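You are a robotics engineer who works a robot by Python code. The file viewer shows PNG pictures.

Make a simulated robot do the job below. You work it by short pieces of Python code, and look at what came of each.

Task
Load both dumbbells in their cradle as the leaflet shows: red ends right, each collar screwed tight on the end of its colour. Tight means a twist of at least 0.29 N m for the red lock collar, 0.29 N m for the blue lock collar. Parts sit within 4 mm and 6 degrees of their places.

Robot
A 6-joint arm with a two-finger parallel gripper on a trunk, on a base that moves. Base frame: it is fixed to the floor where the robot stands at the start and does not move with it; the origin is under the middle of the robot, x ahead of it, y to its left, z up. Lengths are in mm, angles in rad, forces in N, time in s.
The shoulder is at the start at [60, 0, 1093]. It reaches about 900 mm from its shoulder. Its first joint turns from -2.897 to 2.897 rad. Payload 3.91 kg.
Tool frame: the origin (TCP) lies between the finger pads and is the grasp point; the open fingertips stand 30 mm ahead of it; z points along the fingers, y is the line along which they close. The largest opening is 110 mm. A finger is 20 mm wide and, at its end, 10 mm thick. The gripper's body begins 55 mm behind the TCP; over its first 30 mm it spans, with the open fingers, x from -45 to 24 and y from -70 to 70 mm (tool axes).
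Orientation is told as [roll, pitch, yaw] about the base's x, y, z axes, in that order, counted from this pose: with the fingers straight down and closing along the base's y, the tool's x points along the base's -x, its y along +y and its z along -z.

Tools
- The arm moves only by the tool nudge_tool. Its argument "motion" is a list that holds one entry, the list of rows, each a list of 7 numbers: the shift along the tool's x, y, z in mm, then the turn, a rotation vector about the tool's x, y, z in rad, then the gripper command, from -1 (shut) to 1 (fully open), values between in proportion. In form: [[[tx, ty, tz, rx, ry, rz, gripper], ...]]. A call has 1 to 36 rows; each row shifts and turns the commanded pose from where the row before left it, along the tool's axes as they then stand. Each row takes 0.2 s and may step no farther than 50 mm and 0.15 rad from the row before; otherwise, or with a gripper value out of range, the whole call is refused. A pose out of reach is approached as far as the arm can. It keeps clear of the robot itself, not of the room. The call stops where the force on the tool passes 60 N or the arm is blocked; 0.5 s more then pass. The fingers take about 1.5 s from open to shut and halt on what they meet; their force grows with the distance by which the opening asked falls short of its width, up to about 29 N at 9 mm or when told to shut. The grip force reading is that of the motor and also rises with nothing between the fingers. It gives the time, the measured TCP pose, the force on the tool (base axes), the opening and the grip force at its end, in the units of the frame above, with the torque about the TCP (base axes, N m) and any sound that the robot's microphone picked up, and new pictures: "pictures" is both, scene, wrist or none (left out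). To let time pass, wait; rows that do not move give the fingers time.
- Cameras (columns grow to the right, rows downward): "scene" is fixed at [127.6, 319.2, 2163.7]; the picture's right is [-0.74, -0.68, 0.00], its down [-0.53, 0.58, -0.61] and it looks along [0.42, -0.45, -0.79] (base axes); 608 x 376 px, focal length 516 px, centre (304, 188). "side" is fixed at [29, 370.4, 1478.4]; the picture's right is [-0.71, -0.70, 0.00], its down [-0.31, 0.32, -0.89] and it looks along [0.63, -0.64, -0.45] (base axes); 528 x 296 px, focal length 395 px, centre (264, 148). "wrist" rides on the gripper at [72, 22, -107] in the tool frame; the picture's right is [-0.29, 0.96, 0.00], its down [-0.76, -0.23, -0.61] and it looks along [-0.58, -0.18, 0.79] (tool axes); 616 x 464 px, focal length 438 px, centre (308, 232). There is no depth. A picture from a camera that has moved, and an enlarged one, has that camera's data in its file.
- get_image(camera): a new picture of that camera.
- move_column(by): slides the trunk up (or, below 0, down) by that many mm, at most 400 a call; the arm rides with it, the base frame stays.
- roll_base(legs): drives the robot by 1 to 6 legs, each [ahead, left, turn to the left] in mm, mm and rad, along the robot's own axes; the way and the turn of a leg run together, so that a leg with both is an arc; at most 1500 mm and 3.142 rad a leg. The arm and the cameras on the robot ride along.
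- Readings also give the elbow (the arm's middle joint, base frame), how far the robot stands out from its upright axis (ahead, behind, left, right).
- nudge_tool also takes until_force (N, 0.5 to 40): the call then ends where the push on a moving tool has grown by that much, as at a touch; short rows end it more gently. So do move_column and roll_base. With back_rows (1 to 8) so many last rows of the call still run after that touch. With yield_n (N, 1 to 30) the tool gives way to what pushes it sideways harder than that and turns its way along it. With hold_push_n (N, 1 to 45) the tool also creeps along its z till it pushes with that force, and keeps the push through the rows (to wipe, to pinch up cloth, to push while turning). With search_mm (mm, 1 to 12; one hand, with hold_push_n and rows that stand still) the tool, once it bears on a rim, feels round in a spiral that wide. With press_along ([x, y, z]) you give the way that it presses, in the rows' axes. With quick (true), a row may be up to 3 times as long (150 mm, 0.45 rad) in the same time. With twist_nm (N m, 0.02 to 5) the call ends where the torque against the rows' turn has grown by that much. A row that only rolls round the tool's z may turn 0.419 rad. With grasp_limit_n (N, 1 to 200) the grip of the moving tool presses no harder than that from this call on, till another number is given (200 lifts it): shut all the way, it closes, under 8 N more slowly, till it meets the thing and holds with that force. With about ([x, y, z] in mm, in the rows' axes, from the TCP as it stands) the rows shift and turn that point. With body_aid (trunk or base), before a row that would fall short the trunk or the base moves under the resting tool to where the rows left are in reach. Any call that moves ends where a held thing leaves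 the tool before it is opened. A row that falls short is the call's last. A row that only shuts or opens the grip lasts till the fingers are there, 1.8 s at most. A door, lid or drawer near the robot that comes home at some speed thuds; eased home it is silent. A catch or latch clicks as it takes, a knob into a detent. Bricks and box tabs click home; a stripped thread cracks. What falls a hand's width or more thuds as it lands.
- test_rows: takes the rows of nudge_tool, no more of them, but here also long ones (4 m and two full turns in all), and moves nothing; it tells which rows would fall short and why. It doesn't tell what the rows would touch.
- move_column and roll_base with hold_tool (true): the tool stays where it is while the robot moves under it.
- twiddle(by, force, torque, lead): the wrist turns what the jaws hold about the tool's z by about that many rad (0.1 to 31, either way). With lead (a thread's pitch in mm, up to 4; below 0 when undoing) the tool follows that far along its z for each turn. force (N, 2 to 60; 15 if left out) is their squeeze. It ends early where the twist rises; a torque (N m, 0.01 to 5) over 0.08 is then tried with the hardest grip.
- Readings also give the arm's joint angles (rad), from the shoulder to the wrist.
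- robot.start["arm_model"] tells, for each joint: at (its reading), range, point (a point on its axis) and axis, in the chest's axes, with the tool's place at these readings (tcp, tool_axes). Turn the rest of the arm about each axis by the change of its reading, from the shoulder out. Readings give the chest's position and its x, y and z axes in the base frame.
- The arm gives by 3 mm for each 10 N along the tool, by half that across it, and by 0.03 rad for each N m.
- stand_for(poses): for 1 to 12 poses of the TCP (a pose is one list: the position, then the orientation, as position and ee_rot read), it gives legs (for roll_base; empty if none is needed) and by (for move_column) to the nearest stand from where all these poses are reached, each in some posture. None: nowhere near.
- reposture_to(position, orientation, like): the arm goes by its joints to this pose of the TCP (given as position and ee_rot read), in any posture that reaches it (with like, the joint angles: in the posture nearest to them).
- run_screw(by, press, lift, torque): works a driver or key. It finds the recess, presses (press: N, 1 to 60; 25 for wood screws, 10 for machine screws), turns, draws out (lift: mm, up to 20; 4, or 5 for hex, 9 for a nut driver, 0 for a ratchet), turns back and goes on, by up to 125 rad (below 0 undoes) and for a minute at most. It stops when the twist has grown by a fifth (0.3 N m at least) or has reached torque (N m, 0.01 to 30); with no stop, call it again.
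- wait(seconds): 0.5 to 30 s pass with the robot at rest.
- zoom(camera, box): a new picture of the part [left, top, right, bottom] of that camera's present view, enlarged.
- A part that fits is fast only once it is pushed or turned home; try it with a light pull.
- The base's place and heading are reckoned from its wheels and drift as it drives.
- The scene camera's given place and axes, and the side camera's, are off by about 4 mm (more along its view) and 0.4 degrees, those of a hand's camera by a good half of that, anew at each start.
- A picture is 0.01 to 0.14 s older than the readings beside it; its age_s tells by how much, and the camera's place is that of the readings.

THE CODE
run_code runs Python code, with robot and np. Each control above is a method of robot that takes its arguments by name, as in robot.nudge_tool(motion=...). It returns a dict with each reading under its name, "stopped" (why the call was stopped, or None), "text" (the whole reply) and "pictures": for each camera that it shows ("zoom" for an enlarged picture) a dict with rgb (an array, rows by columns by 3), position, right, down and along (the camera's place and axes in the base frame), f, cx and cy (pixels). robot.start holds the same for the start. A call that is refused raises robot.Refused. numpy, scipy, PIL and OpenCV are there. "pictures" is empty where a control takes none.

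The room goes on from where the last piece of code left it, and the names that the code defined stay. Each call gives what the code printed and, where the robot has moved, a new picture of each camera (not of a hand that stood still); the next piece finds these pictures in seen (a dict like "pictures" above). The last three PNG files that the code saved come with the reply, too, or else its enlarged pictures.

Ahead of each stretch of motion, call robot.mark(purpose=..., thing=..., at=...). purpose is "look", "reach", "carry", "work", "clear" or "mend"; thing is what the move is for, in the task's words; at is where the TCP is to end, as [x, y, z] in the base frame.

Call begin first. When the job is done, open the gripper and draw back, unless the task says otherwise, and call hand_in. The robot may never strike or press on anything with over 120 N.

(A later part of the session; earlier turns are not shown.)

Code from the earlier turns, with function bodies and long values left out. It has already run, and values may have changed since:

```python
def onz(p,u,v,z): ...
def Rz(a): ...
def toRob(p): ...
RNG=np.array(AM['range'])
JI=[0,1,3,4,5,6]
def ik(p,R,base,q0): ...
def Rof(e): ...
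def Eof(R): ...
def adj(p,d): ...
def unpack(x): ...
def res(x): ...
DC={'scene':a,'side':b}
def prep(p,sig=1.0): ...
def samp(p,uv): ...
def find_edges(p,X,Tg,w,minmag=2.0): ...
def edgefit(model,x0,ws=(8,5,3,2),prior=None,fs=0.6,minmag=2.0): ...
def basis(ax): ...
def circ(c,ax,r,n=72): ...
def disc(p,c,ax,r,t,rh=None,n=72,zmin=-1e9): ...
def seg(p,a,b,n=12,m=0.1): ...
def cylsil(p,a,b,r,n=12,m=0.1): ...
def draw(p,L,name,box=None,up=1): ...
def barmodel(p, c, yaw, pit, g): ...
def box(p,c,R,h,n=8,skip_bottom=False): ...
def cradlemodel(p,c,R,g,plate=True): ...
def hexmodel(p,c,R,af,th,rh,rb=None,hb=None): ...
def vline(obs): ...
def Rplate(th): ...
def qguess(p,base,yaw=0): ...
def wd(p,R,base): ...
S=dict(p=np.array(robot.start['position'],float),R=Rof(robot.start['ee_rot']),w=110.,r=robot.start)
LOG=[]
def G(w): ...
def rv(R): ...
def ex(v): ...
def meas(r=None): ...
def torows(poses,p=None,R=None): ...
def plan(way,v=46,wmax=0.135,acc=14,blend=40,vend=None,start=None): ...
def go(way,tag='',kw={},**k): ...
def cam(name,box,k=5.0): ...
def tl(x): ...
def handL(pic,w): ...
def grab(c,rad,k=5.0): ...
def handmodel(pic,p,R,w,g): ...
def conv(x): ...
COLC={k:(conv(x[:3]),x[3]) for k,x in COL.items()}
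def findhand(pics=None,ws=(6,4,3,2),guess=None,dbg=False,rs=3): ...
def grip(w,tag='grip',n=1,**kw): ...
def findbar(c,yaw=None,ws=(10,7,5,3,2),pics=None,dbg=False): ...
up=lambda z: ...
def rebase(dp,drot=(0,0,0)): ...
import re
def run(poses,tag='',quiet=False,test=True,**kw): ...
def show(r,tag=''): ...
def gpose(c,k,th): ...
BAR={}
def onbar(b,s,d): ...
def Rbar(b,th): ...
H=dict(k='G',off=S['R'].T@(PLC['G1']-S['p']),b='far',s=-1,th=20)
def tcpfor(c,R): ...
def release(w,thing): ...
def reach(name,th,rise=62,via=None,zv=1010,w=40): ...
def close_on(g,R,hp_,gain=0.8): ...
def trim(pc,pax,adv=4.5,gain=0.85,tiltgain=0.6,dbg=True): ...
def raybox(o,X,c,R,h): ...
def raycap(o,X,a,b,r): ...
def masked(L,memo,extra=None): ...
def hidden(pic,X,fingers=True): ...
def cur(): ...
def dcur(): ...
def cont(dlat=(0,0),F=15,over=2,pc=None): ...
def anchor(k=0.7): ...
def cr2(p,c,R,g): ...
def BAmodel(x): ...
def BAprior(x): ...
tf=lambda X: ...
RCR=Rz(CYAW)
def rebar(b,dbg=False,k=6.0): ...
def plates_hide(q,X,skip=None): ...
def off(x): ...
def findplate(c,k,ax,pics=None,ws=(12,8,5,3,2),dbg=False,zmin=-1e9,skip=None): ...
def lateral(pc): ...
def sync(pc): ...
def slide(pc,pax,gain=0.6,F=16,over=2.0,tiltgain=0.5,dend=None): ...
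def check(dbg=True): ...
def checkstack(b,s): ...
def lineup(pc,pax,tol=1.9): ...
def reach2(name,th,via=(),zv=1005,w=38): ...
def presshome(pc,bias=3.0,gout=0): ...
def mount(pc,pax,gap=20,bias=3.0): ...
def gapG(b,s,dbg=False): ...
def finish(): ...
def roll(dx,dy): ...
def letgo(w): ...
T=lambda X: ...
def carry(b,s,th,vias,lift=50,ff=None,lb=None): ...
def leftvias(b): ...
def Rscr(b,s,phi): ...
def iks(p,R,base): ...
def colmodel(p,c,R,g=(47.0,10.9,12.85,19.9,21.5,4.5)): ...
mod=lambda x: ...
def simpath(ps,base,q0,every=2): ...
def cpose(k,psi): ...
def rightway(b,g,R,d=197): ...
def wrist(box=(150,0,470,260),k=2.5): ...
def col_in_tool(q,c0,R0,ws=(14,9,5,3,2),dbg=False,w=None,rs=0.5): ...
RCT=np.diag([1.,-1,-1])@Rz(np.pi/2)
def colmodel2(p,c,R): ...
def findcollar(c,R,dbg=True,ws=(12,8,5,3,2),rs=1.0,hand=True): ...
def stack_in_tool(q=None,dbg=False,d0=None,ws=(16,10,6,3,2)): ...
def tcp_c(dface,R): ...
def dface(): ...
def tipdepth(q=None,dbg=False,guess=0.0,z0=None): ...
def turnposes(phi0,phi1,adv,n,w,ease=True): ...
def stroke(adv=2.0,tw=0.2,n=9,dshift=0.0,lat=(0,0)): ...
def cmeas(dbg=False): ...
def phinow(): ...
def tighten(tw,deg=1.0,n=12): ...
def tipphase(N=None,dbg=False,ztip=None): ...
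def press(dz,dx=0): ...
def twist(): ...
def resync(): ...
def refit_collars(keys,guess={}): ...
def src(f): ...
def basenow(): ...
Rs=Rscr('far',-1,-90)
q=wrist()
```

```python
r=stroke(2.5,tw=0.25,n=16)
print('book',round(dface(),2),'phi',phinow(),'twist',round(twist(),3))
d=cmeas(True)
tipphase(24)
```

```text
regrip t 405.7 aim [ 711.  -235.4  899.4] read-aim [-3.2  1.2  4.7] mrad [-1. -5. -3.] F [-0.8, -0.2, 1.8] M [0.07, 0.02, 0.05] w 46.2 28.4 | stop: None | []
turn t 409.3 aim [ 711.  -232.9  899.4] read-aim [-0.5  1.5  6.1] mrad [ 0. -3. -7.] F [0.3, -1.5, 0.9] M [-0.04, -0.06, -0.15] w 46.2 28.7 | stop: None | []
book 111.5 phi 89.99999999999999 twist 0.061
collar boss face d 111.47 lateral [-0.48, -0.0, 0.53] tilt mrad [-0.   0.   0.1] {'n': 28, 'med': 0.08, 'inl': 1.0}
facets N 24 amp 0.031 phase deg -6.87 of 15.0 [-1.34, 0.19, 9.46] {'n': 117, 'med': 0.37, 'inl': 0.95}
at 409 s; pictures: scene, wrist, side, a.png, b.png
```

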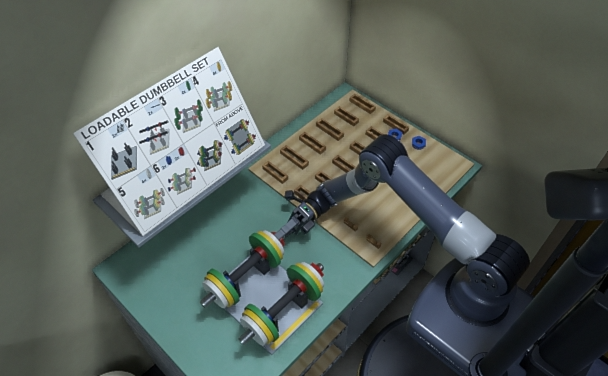

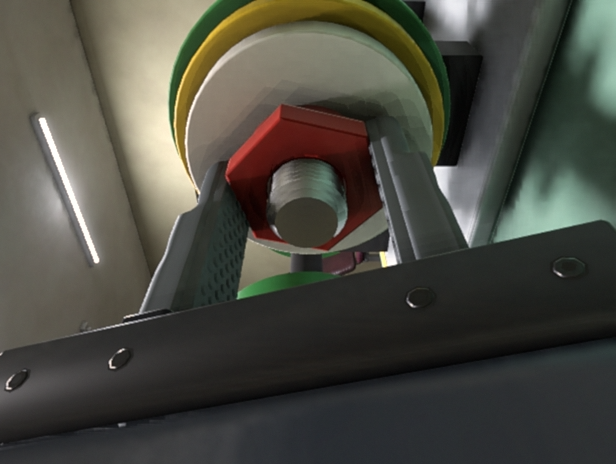

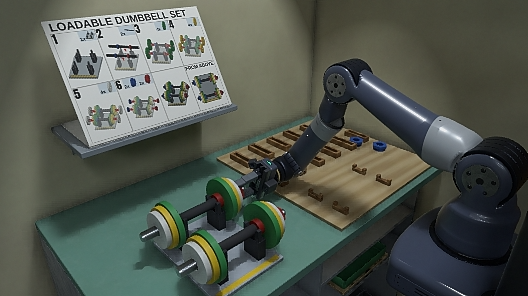

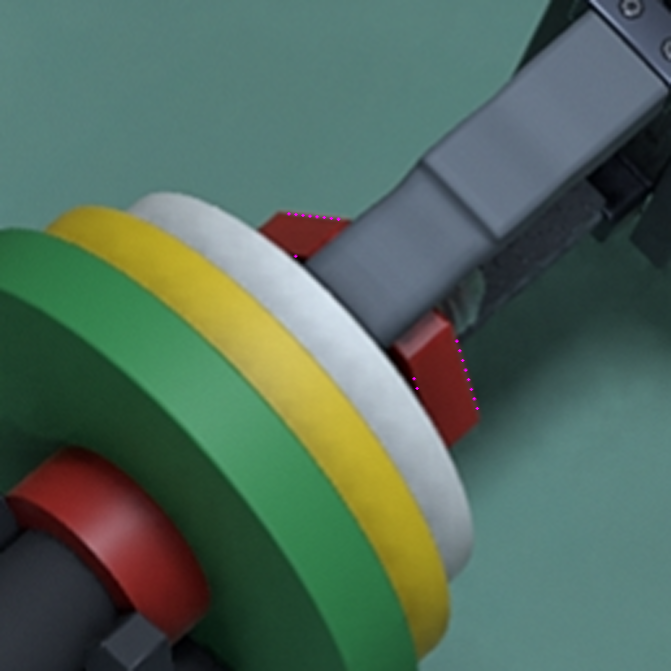

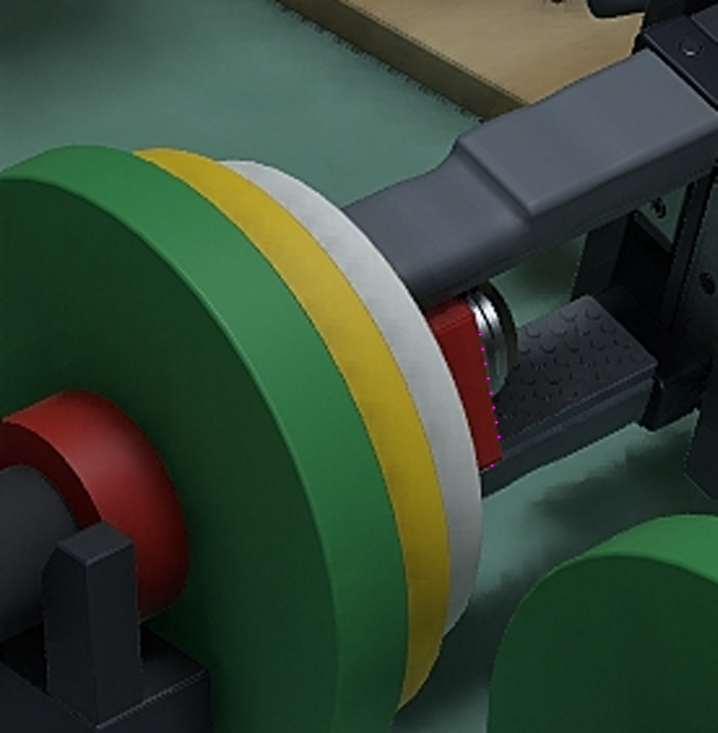

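```python
idx=[i for i,(t,x) in enumerate(LOG) if t in('tighten','press down')]
for i in range(idx[0]-3,idx[-1]+2):
    t,x=LOG[i];L=x.split('\n')
    print(t,'|',' '.join(l for l in L if re.match('time_s|force|moment|joint angles|position',l)),'|',[l[:140] for l in L if 'stopped' in l])
```

```text
turn | time_s: 331.1 position: [558.5, -232.2, 904.6] force: [-0.3, 3.3, 0.8] moment: [0.26, -0.04, 0.17] joint angles: [0.021, 1.264, 0.0, 1.716, 1.569, 1.574, 1.457] | []
regrip | time_s: 334.5 position: [559.5, -230.6, 904.3] force: [-2.7, 0.3, 5.7] moment: [-0.12, 0.02, 0.0] joint angles: [0.021, 1.264, 0.0, 1.719, 1.574, 1.573, -1.691] | []
turn | time_s: 335.6 position: [558.0, -232.0, 905.5] force: [-1.9, 2.0, -2.2] moment: [0.31, -0.02, 0.0] joint angles: [0.023, 1.262, 0.0, 1.723, 1.574, 1.573, -1.499] | ['stopped in row 4: the torque grew by the amount asked; the commanded pose is now the measured one']
tighten | time_s: 338.7 position: [559.5, -231.2, 906.2] force: [-0.8, -0.5, -8.0] moment: [0.0, -0.18, 0.09] joint angles: [0.023, 1.262, 0.0, 1.719, 1.576, 1.571, -1.288] | []
press down | time_s: 339.7 position: [559.6, -231.2, 906.0] force: [-7.0, -0.5, 8.6] moment: [-0.08, -0.08, 0.01] joint angles: [0.021, 1.265, 0.0, 1.714, 1.574, 1.573, -1.281] | []
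tighten | time_s: 341.9 position: [559.8, -231.1, 905.9] force: [-2.8, 0.1, -4.8] moment: [-0.01, 0.0, -0.03] joint angles: [0.023, 1.265, 0.0, 1.714, 1.571, 1.576, -1.227] | ['stopped in row 5: the torque grew by the amount asked; the commanded pose is now the measured one']
press down | time_s: 343.0 position: [559.8, -231.1, 905.7] force: [-4.2, 0.2, 14.6] moment: [-0.07, 0.07, 0.06] joint angles: [0.021, 1.269, 0.0, 1.709, 1.571, 1.578, -1.227] | []
tighten | time_s: 344.0 position: [559.9, -231.1, 905.8] force: [-2.9, 0.4, 0.1] moment: [-0.1, 0.0, -0.02] joint angles: [0.023, 1.267, 0.0, 1.709, 1.567, 1.58, -1.223] | ['stopped in row 3: the torque grew by the amount asked; the commanded pose is now the measured one']
open | time_s: 345.2 position: [559.6, -230.7, 906.4] force: [0.1, 0.2, -0.1] moment: [0.02, -0.03, 0.0] joint angles: [0.021, 1.265, 0.0, 1.71, 1.569, 1.58, -1.225] | []
at 409 s; pictures: none, as the robot has not moved
```

```python
def regrip(dshift=0.0,lat=(0,0),phi=-90):
    b,s=H['b'],H['s'];H['ct']=np.array([0,0,H['ct'][2]])
    d=dface()+dshift;R0=S['R'];p0=S['p'].copy();H['lat']=H.get('lat',np.zeros(3))+RCR@[lat[0],0,lat[1]]
    R1=Rscr(b,s,phi);p1=tcp_c(d,R1)+H['lat'];ang=rv(R0.T@Rscr(b,s,0))[2]+np.radians(phi)
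    nb=int(np.ceil(abs(ang)/0.40));ps=[(p0,R0,61)]
    for i in range(1,nb+1):
        t=i/nb;ps.append((p0+(p1-p0)*t,R0@Rz(ang*t),61))
    ps.append((p1,ps[-1][1],0))
    r=run(ps,'regrip',test=False)
    assert not r['stopped'] and 44.5<r['grip_width']<48
    return r
r=regrip()
print('twist',twist());ph0=tipphase(24)
TYP=meas()[0]-S['p'];print('TYP',TYP)
r=press(-4.0*(15-r['force'][2])/15,0.3)
print('twist',twist())
```

```text
regrip t 412.8 aim [ 711.  -232.9  899.4] read-aim [-1.7  1.6  5.3] mrad [ 1. -3. -4.] F [-3.4, 1.8, 4.7] M [0.04, 0.04, -0.04] w 46.2 28.4 | stop: None | []
twist -0.04076031220800658
facets N 24 amp 0.031 phase deg -7.05 of 15.0 [-0.95, 0.05, 9.54] {'n': 112, 'med': 0.34, 'inl': 0.92}
TYP [-1.7  1.6  5.3]
press down t 413.9 aim [ 711.3 -232.9  896.7] read-aim [-1.8  1.6  8. ] mrad [ 0. -5.  0.] F [-6.3, -0.1, 10.0] M [-0.06, 0.04, 0.03] w 46.2 28.8 | stop: None | []
twist -0.03884111337093707
at 414 s; pictures: scene, wrist, side, 1454_zoom.png
```

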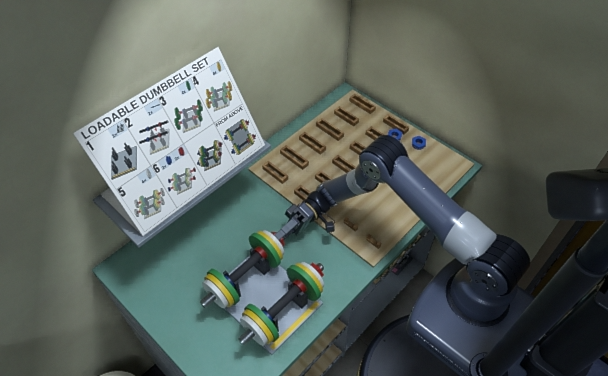

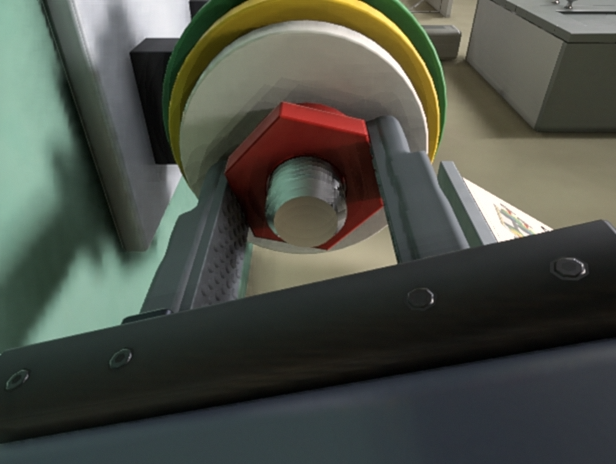

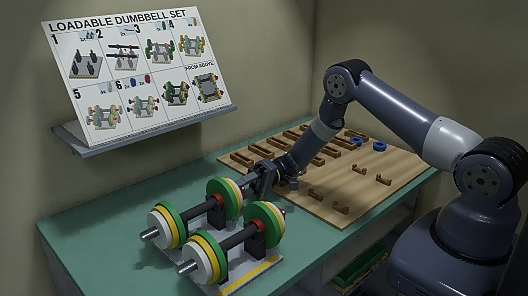

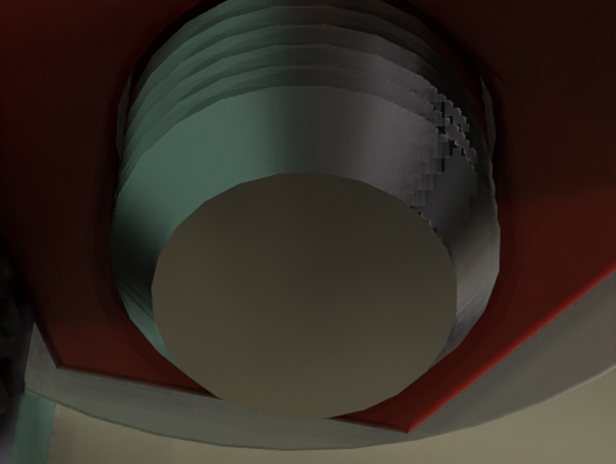

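```python
def tighten2(tw,deg=2.0,n=14,dv=(0,0,0),nv=2):
    p0,R0=S['p'],S['R'];j0=S['r']['joint angles'][6];dv=np.array(dv,float)
    ps=[(p0+dv*min(1,i/nv)+R0[:,2]*5/360*deg*i,R0@Rz(np.radians(deg*i)),0) for i in range(1,n+1)]
    r=run(ps,'tighten',test=False,twist_nm=tw)
    print('turned deg',round(np.degrees(r['joint angles'][6]-j0),2),'twist',round(twist(),3),'phi',round(phinow(),1));return r
r=tighten2(0.52,deg=2,n=15,dv=(-1.5,0,-2.3))
tipphase(24)
```

```text
tighten t 415.8 aim [ 709.8 -232.8  894.4] read-aim [-0.5  1.7 10.3] mrad [ 4. -5. -5.] F [-0.6, -0.3, -0.2] M [0.05, -0.11, -0.08] w 46.2 29.1 | stop: stopped in row 7: the torque grew by the amount asked; the commanded pose is now the measured one | []
turned deg 9.74 twist 0.109 phi -80.1
facets N 24 amp 0.032 phase deg -0.65 of 15.0 [-1.45, 0.14, 9.55] {'n': 112, 'med': 0.33, 'inl': 0.92}
at 416 s; pictures: scene, wrist, side, 1458_zoom.png
```

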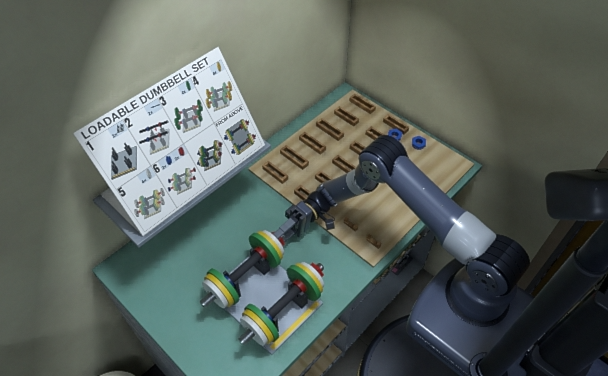

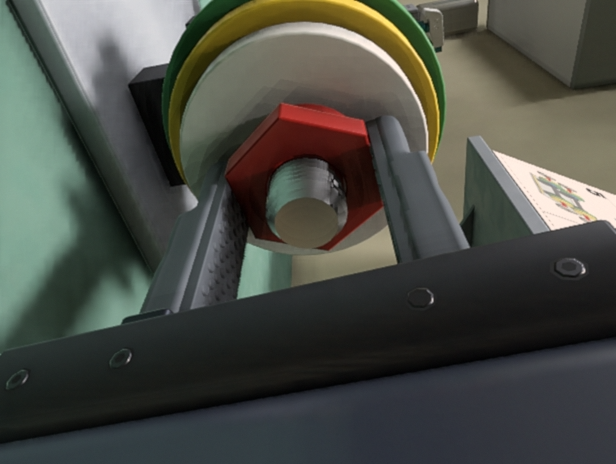

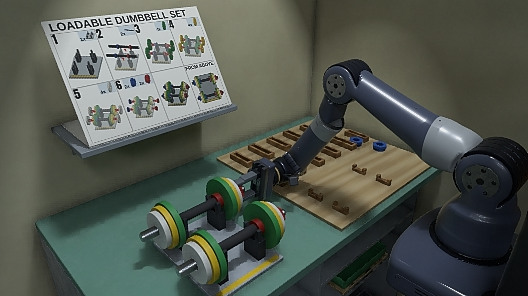

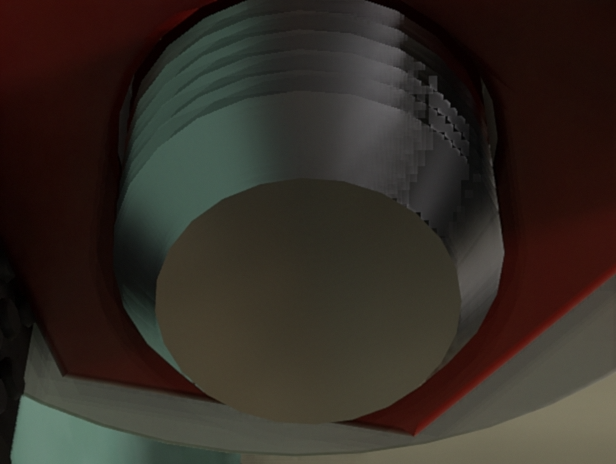

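```python
resync();print(S['p'],phinow(),dface())
refit_collars(['b1','b2'])
g,R,psi=cpose('b1',3);print(g,psi)
def leave_right(b,g,R,w=62):
    p0=S['p'];ax=BAR[b][1]
    return [dict(p=p0-ax*58,b=16,v=24),dict(p=p0-ax*100+up(50),b=30),dict(p=g+up(75)+np.array([0,45,0]),R=R,b=40,w=w),dict(p=g+up(34),v=16)]
q0=np.array(S['r']['joint angles']);base=basenow()
ps=plan(leave_right('far',g,R),start=(S['p'],S['R'],62));print(len(ps))
q=simpath(ps,base,q0,every=2)
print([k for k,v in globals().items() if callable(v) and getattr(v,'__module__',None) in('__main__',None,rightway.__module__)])
```

```text
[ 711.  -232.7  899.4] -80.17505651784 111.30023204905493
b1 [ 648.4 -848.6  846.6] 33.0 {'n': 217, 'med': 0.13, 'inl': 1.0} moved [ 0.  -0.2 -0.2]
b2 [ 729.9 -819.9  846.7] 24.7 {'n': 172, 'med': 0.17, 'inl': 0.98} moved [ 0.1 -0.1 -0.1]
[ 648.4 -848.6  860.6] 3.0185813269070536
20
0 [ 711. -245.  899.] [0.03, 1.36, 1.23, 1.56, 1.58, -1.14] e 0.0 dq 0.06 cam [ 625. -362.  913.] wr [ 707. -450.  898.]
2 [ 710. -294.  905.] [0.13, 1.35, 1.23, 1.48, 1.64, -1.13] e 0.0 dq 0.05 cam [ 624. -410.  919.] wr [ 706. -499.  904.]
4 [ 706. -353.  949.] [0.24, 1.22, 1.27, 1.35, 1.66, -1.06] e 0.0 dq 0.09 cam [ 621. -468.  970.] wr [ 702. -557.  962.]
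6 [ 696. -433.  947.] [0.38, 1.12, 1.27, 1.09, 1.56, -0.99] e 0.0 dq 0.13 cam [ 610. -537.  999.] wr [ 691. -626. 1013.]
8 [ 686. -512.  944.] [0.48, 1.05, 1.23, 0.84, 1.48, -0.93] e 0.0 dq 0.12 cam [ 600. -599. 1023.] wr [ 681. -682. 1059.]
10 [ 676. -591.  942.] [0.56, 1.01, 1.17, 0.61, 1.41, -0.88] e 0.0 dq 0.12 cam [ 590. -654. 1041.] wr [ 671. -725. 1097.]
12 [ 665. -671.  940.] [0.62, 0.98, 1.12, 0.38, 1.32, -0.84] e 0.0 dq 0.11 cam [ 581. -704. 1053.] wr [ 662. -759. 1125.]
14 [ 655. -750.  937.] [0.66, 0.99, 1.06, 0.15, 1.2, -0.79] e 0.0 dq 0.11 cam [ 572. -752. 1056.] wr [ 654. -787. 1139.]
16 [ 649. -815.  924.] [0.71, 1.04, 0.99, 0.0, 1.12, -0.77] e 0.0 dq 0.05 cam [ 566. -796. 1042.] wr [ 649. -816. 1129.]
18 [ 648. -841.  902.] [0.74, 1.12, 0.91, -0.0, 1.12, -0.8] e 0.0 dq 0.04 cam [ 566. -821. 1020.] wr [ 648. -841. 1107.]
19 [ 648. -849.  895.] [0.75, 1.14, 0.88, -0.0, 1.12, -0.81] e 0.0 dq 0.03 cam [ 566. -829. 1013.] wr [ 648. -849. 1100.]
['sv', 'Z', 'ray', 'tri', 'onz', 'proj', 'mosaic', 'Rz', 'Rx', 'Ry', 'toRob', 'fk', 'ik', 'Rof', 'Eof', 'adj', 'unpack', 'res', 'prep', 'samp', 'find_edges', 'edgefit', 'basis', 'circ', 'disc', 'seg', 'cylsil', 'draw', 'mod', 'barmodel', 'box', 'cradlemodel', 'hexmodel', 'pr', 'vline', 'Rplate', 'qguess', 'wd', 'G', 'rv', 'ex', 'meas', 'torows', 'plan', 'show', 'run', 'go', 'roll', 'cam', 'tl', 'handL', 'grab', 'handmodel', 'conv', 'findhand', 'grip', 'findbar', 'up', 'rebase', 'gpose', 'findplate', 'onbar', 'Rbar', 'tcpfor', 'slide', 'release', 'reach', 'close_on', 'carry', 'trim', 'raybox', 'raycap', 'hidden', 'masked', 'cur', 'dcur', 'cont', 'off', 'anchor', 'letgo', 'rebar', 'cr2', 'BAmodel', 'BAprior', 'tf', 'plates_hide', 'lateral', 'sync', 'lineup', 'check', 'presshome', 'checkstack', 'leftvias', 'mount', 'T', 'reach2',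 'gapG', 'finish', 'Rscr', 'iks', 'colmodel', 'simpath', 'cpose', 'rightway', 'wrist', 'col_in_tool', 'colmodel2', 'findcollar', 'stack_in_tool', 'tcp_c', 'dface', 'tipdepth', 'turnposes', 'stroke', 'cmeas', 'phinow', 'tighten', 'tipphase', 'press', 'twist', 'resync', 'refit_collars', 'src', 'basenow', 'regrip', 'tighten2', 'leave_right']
at 416 s; pictures: a.png, b.png
```

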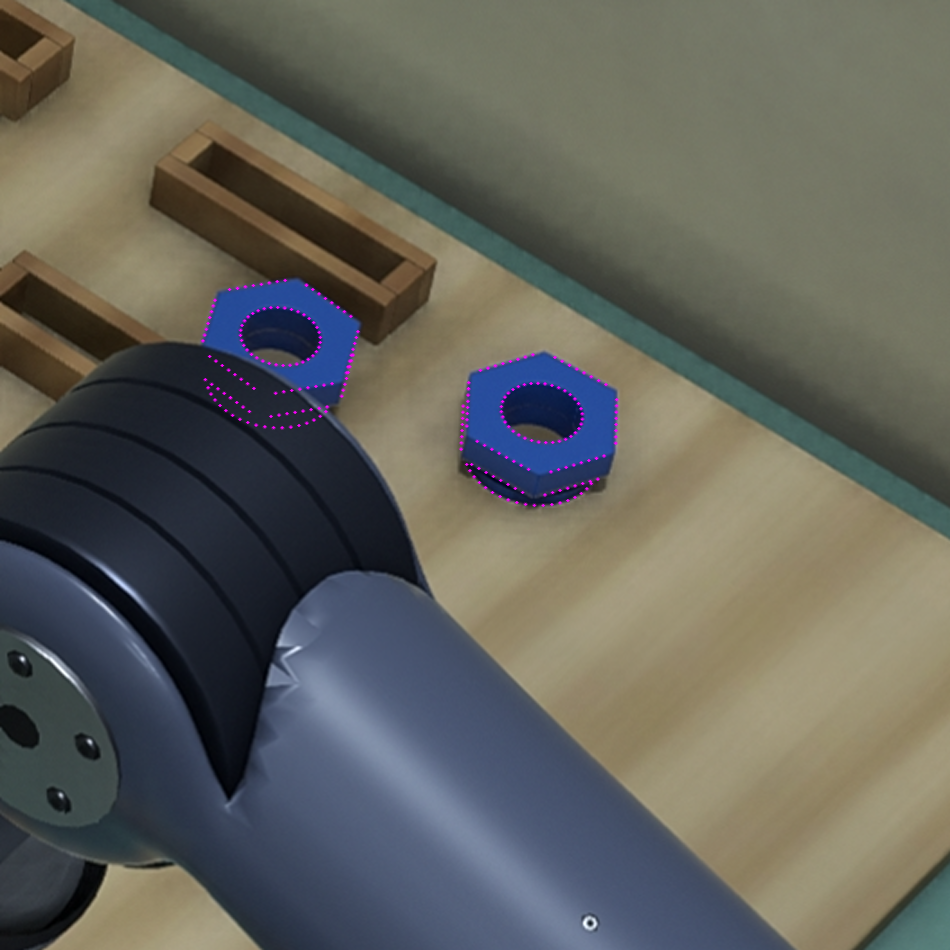

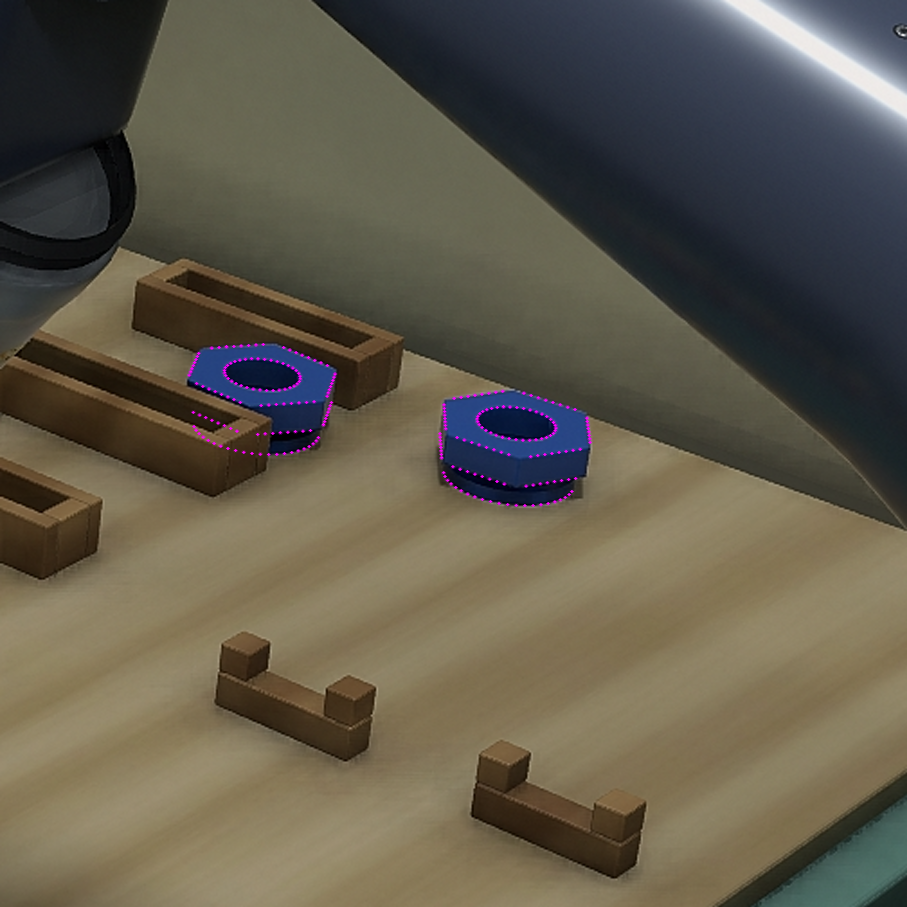

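```python
def leave_right(b,g,R,w=62):
    p0=S['p'];ax=BAR[b][1]
    return [dict(p=p0-ax*24,b=8,v=16),dict(p=p0-ax*46+up(8),b=10,v=22),dict(p=p0-ax*98+up(56),b=30),dict(p=g+up(75)+np.array([0,45,0]),R=R,b=40,w=w),dict(p=g+up(34),v=16)]
robot.mark(purpose='clear',thing='red lock collar',at=[float(v) for v in S['p']-BAR['far'][1]*98+up(56)])
r=run([(S['p'],S['R'],62)],'open',test=False)
assert r['grip_width']>58
ps=plan(leave_right('far',g,R))
robot.mark(purpose='reach',thing='blue lock collar',at=[float(v) for v in g])
run(ps,'to b1')
hp_,hR=findhand(ws=(10,7,4,3,2))
q=wrist();c_exp=hR.T@(COLC['b1'][0]-hp_);print('expected in tool',c_exp)
ct,Rt=col_in_tool(q,c_exp,RCT,dbg=True)
print('world',hp_+hR@ct, 'yaw rel',np.degrees(rv(RCT.T@Rt)))
```

```text
open t 416.4 aim [ 711.  -232.7  899.4] read-aim [-1.7  1.8  5.3] mrad [-3. -5. -4.] F [0.7, -0.5, -0.3] M [0.01, 0.0, 0.03] w 62.1 0.1 | stop: None | []
to b1 t 420.9 aim [ 648.4 -848.6  894.6] read-aim [-4.6  2.7  5. ] mrad [-2. -5.  0.] F [0.3, 0.0, 0.0] M [0.0, -0.03, -0.02] w 62.1 0.0 | stop: None | []
hand - aim [0.98, 1.51, 1.04] mrad [0.1 0.2 3.8] {'n': 171, 'med': 0.26, 'inl': 0.91}
expected in tool [ 1.1 -1.5 49. ]
collar in tool [1.51, -1.53, 49.22] mrad [ 6.7  2.5 10.2] {'n': 77, 'med': 0.18, 'inl': 0.97}
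world [ 647.9 -848.6  846.4] yaw rel [-0.1 -0.4 -0.6]
at 421 s; pictures: scene, wrist, side, c.png
```

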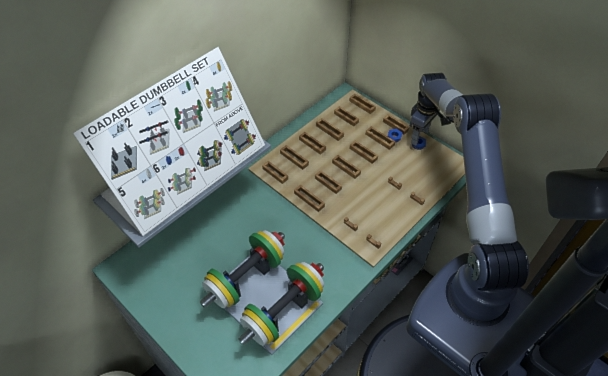

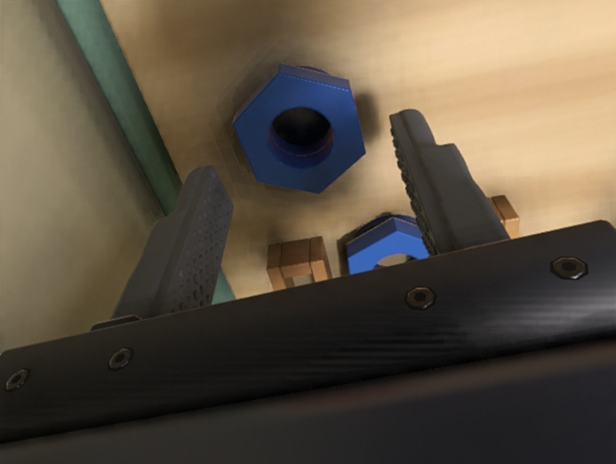

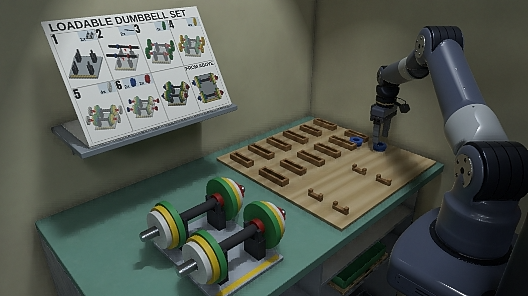

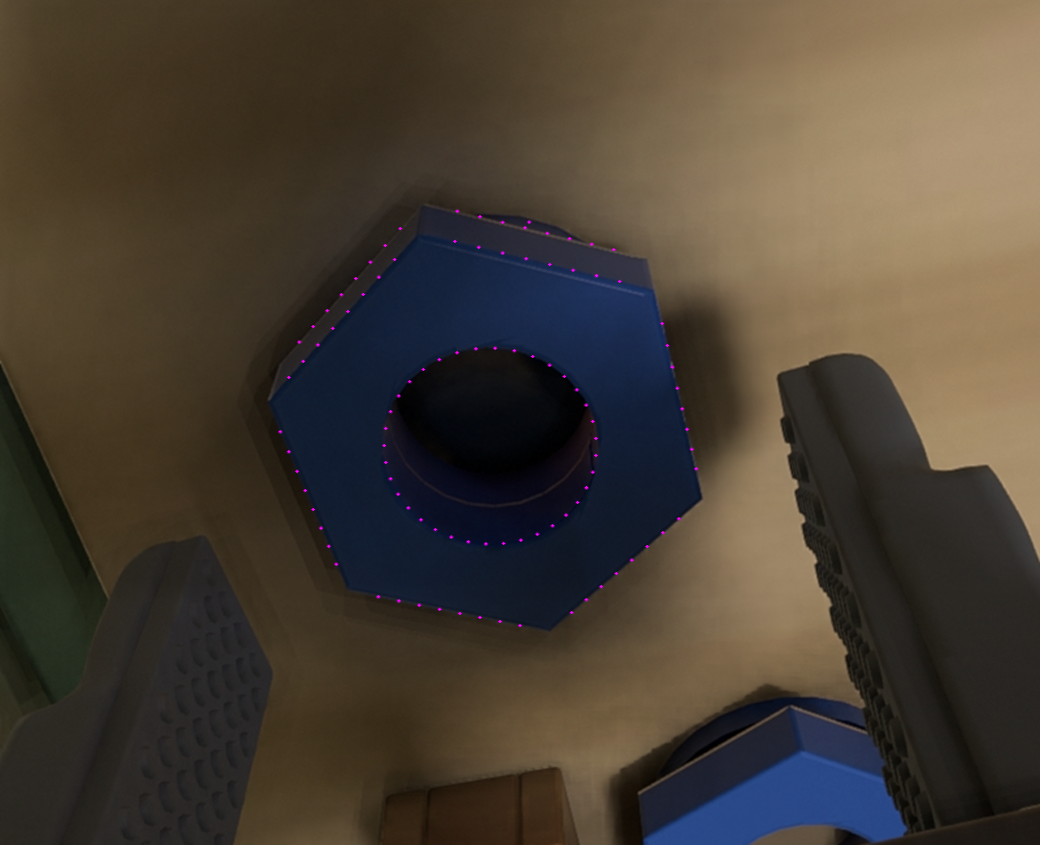

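```python
rebase(0.8*(hp_-S['p']))
go([dict(p=g,R=R,v=12)],'down')
q=wrist();ct,Rt=col_in_tool(q,np.array([0,0,14.5]),RCT)
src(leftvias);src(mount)
print([ (t,re.search(r'robot x, y, heading: .*',x).group(0)) for t,x in LOG if t=='roll'])
```

```text
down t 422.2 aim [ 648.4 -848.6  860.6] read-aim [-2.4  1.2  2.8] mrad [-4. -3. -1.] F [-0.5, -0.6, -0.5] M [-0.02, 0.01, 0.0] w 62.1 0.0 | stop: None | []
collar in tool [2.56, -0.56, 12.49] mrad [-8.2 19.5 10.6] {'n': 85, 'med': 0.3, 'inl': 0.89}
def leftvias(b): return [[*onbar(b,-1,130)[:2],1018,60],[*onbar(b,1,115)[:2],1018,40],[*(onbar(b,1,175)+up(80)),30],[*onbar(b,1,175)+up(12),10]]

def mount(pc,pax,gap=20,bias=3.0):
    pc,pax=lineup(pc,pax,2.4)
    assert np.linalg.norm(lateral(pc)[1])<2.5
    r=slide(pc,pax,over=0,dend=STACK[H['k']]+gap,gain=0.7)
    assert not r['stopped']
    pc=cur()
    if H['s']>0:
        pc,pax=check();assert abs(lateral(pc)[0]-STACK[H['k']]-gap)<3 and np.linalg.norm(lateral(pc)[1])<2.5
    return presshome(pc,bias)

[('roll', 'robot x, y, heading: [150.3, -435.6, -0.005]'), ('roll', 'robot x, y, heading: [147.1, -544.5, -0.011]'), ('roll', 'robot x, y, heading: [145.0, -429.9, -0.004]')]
at 422 s; pictures: scene, wrist, side, 1483_zoom.png, 1484_zoom.png, 1485_zoom.png
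```

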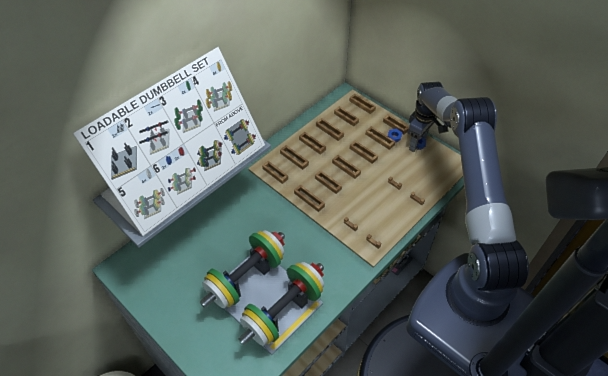

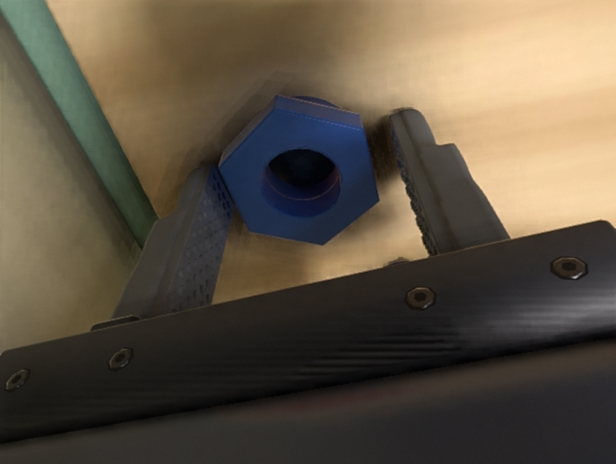

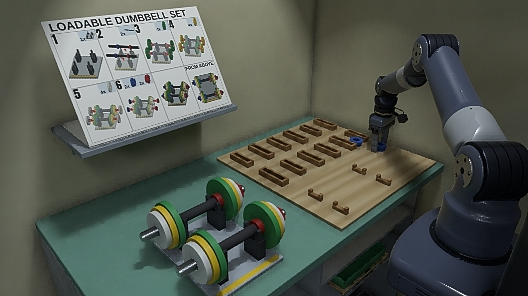

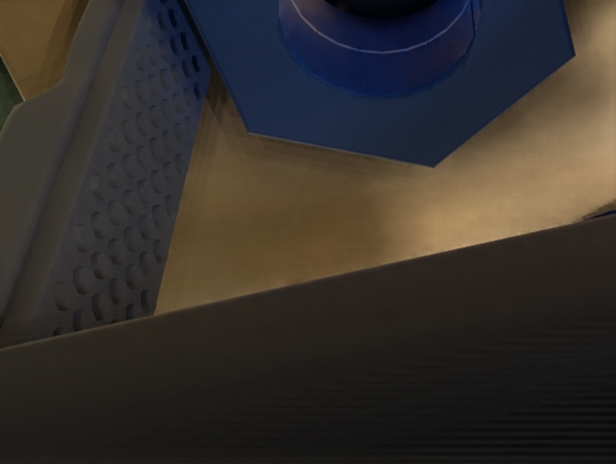

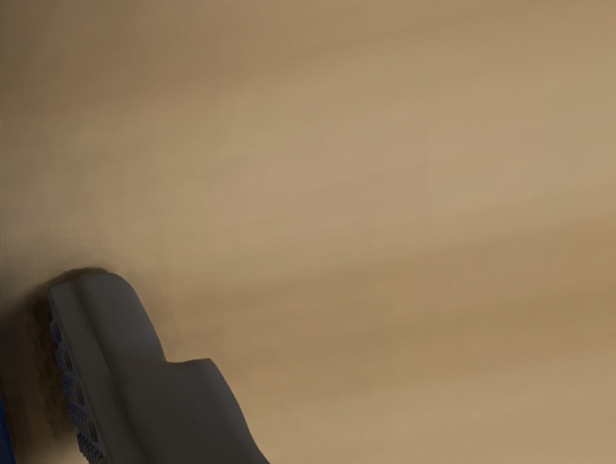

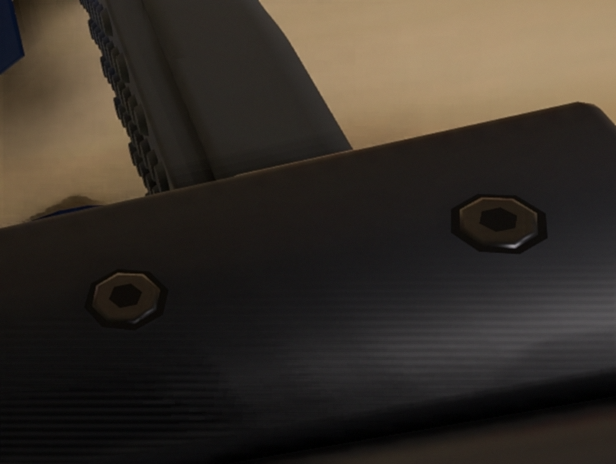

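```python
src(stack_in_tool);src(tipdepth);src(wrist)
b0=adj(robot.start['pictures']['scene'],DC['scene'])
for z in(0,200,300,400): print(z,onz(b0,120,372,z))
def leftway(b,g,R,phi,d=194):
    Rs=Rscr(b,1,phi)
    Rm=R@ex(0.30*rv(R.T@Rs));Rn=R@ex(0.75*rv(R.T@Rs))
    return [dict(p=np.r_[onbar(b,-1,150)[:2],1030],R=Rm,b=60),dict(p=np.r_[onbar(b,1,130)[:2],1030],R=Rn,b=50),dict(p=onbar(b,1,d+35)+up(75),R=Rs,b=40),dict(p=onbar(b,1,d+18)+up(2),b=14,v=24),dict(p=onbar(b,1,d),v=14)]
q0=np.array(S['r']['joint angles'])
for by in(40,70):
  for phi in(-30,):
    st=g+up(70)+np.array([0,by+430,0]);bs=[145,by,0,0]
    ps=plan(leftway('far',g,R,phi),start=(st,R,0));print('base y',by,'phi',phi,len(ps))
    q=simpath(ps,bs,q0,every=2)
    for d_ in(166,145):
        for ph in(-90,0,90):
            qq=q.copy();qq[6]+=np.radians(ph-phi);qq,e=ik(onbar('far',1,d_),Rscr('far',1,ph),bs,qq);print(d_,ph,qq[JI].round(2).tolist(),round(e,1))
print(RNG)
```

```text
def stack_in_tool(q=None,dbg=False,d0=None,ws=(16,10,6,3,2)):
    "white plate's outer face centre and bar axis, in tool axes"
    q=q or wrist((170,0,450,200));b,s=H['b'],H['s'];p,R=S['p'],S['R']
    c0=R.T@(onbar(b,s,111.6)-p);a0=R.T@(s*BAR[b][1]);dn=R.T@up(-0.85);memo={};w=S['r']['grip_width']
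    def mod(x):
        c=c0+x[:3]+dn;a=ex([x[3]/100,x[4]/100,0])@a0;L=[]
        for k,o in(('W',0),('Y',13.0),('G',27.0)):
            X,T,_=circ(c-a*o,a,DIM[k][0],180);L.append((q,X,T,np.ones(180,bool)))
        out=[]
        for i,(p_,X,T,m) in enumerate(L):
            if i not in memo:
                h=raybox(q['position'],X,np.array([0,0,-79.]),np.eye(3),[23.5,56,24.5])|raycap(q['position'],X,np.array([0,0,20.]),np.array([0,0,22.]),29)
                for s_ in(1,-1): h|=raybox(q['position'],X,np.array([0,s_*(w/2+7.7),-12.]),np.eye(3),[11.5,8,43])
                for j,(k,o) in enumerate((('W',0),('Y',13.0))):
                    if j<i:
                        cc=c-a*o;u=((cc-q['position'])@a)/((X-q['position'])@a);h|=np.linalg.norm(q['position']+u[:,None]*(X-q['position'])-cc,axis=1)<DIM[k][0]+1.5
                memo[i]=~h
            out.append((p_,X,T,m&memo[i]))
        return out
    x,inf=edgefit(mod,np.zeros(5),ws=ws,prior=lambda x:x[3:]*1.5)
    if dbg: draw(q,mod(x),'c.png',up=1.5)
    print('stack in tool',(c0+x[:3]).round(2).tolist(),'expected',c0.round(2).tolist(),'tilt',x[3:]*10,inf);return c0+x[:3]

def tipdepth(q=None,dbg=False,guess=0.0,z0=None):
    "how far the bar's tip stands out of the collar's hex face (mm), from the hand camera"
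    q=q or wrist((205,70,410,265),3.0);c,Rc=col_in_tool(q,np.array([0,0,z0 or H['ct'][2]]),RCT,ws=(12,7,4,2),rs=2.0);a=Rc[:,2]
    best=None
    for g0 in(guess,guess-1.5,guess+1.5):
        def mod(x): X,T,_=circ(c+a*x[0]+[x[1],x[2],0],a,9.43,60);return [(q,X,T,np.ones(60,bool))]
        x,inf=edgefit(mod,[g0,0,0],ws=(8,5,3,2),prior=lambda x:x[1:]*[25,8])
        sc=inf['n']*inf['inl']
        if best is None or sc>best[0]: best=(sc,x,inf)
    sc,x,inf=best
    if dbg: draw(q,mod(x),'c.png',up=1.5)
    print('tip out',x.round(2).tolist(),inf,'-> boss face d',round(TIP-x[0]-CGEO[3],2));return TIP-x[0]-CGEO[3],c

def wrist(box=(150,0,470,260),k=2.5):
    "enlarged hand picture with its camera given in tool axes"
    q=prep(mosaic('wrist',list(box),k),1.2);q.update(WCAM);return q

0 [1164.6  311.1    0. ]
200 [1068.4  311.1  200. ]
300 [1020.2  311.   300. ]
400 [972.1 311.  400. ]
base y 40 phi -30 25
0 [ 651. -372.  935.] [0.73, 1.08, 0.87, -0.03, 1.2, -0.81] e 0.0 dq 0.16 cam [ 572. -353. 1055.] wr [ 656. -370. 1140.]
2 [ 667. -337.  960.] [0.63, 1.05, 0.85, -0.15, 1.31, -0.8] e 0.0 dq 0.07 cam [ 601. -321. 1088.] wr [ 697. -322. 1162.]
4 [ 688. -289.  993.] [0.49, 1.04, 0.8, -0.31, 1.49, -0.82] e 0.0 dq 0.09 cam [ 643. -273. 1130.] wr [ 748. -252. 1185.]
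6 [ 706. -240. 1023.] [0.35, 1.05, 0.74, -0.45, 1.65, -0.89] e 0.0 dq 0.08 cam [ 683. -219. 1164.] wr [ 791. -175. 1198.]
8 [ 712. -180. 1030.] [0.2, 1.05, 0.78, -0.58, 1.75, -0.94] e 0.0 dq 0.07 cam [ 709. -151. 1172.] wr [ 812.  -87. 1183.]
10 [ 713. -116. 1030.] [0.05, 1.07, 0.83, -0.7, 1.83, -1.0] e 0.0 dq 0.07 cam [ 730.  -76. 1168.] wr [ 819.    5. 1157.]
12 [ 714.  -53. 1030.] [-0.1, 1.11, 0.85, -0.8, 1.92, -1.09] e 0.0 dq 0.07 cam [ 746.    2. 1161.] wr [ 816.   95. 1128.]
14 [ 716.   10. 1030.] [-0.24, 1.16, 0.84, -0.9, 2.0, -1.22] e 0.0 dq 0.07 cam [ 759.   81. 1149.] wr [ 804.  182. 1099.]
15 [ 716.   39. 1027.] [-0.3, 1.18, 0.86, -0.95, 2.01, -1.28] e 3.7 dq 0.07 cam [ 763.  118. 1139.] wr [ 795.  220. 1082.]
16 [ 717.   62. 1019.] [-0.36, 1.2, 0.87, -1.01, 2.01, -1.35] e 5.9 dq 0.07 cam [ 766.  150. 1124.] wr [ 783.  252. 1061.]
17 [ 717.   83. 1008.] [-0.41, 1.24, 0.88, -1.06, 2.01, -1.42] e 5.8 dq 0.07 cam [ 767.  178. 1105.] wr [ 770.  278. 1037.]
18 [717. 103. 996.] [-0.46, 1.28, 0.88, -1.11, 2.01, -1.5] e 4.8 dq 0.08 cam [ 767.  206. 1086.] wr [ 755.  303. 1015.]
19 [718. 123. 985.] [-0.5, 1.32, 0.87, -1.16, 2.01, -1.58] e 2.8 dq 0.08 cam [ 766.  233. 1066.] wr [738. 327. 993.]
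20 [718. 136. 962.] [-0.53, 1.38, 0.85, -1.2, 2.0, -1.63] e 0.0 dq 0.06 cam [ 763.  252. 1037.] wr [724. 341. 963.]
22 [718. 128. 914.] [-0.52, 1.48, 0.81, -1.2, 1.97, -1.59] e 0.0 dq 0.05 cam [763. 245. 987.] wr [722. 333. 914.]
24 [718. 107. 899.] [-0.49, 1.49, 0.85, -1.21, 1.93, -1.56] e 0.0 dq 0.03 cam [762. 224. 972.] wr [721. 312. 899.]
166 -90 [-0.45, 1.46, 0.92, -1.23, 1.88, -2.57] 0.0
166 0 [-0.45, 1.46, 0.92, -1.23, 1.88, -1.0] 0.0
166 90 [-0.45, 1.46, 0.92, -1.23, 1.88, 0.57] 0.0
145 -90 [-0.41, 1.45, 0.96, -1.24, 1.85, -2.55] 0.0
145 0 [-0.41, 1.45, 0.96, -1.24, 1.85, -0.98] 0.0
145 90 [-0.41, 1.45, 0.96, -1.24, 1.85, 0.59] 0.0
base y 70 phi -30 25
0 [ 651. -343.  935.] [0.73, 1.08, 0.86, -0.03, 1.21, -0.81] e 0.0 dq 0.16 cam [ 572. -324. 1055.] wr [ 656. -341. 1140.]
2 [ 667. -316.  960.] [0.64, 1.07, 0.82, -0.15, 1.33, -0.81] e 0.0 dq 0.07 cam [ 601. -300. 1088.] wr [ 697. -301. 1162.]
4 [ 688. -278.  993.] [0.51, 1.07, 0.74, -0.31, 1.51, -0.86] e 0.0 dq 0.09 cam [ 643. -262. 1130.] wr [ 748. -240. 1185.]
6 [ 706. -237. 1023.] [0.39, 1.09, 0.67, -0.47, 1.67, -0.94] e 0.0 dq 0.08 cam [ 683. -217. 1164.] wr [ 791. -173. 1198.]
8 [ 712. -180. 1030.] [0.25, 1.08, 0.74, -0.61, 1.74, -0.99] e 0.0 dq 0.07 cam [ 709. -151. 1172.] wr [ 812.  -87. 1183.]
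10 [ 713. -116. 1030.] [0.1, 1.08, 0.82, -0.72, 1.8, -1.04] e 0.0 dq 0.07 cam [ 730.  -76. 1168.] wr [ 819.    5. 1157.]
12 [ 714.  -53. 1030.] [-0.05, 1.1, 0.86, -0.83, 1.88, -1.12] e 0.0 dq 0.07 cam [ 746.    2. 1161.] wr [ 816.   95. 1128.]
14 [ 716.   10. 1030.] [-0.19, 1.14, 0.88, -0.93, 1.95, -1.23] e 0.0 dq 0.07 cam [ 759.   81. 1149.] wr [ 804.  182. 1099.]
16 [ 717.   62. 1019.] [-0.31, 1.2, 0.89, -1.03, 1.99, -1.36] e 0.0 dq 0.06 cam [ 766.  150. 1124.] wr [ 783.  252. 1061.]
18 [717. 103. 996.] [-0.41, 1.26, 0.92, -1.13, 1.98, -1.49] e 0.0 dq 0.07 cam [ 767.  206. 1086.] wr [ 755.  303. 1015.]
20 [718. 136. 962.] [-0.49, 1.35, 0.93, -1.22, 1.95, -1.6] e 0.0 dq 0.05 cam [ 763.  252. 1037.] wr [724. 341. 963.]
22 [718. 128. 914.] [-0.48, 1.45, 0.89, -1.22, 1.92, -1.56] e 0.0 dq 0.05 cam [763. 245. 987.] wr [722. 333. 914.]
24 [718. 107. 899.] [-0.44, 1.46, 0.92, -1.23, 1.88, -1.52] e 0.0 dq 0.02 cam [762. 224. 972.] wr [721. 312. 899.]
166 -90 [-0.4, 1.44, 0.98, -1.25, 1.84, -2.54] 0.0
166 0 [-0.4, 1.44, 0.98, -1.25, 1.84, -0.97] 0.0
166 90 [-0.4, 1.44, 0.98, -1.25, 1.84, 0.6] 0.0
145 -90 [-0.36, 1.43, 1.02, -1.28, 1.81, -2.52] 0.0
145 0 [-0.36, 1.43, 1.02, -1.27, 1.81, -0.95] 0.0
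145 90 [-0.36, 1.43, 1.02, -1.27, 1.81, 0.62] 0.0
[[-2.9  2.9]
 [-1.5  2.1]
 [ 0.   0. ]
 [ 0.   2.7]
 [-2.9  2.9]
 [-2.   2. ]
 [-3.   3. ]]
at 422 s; pictures: none, as the robot has not moved
```

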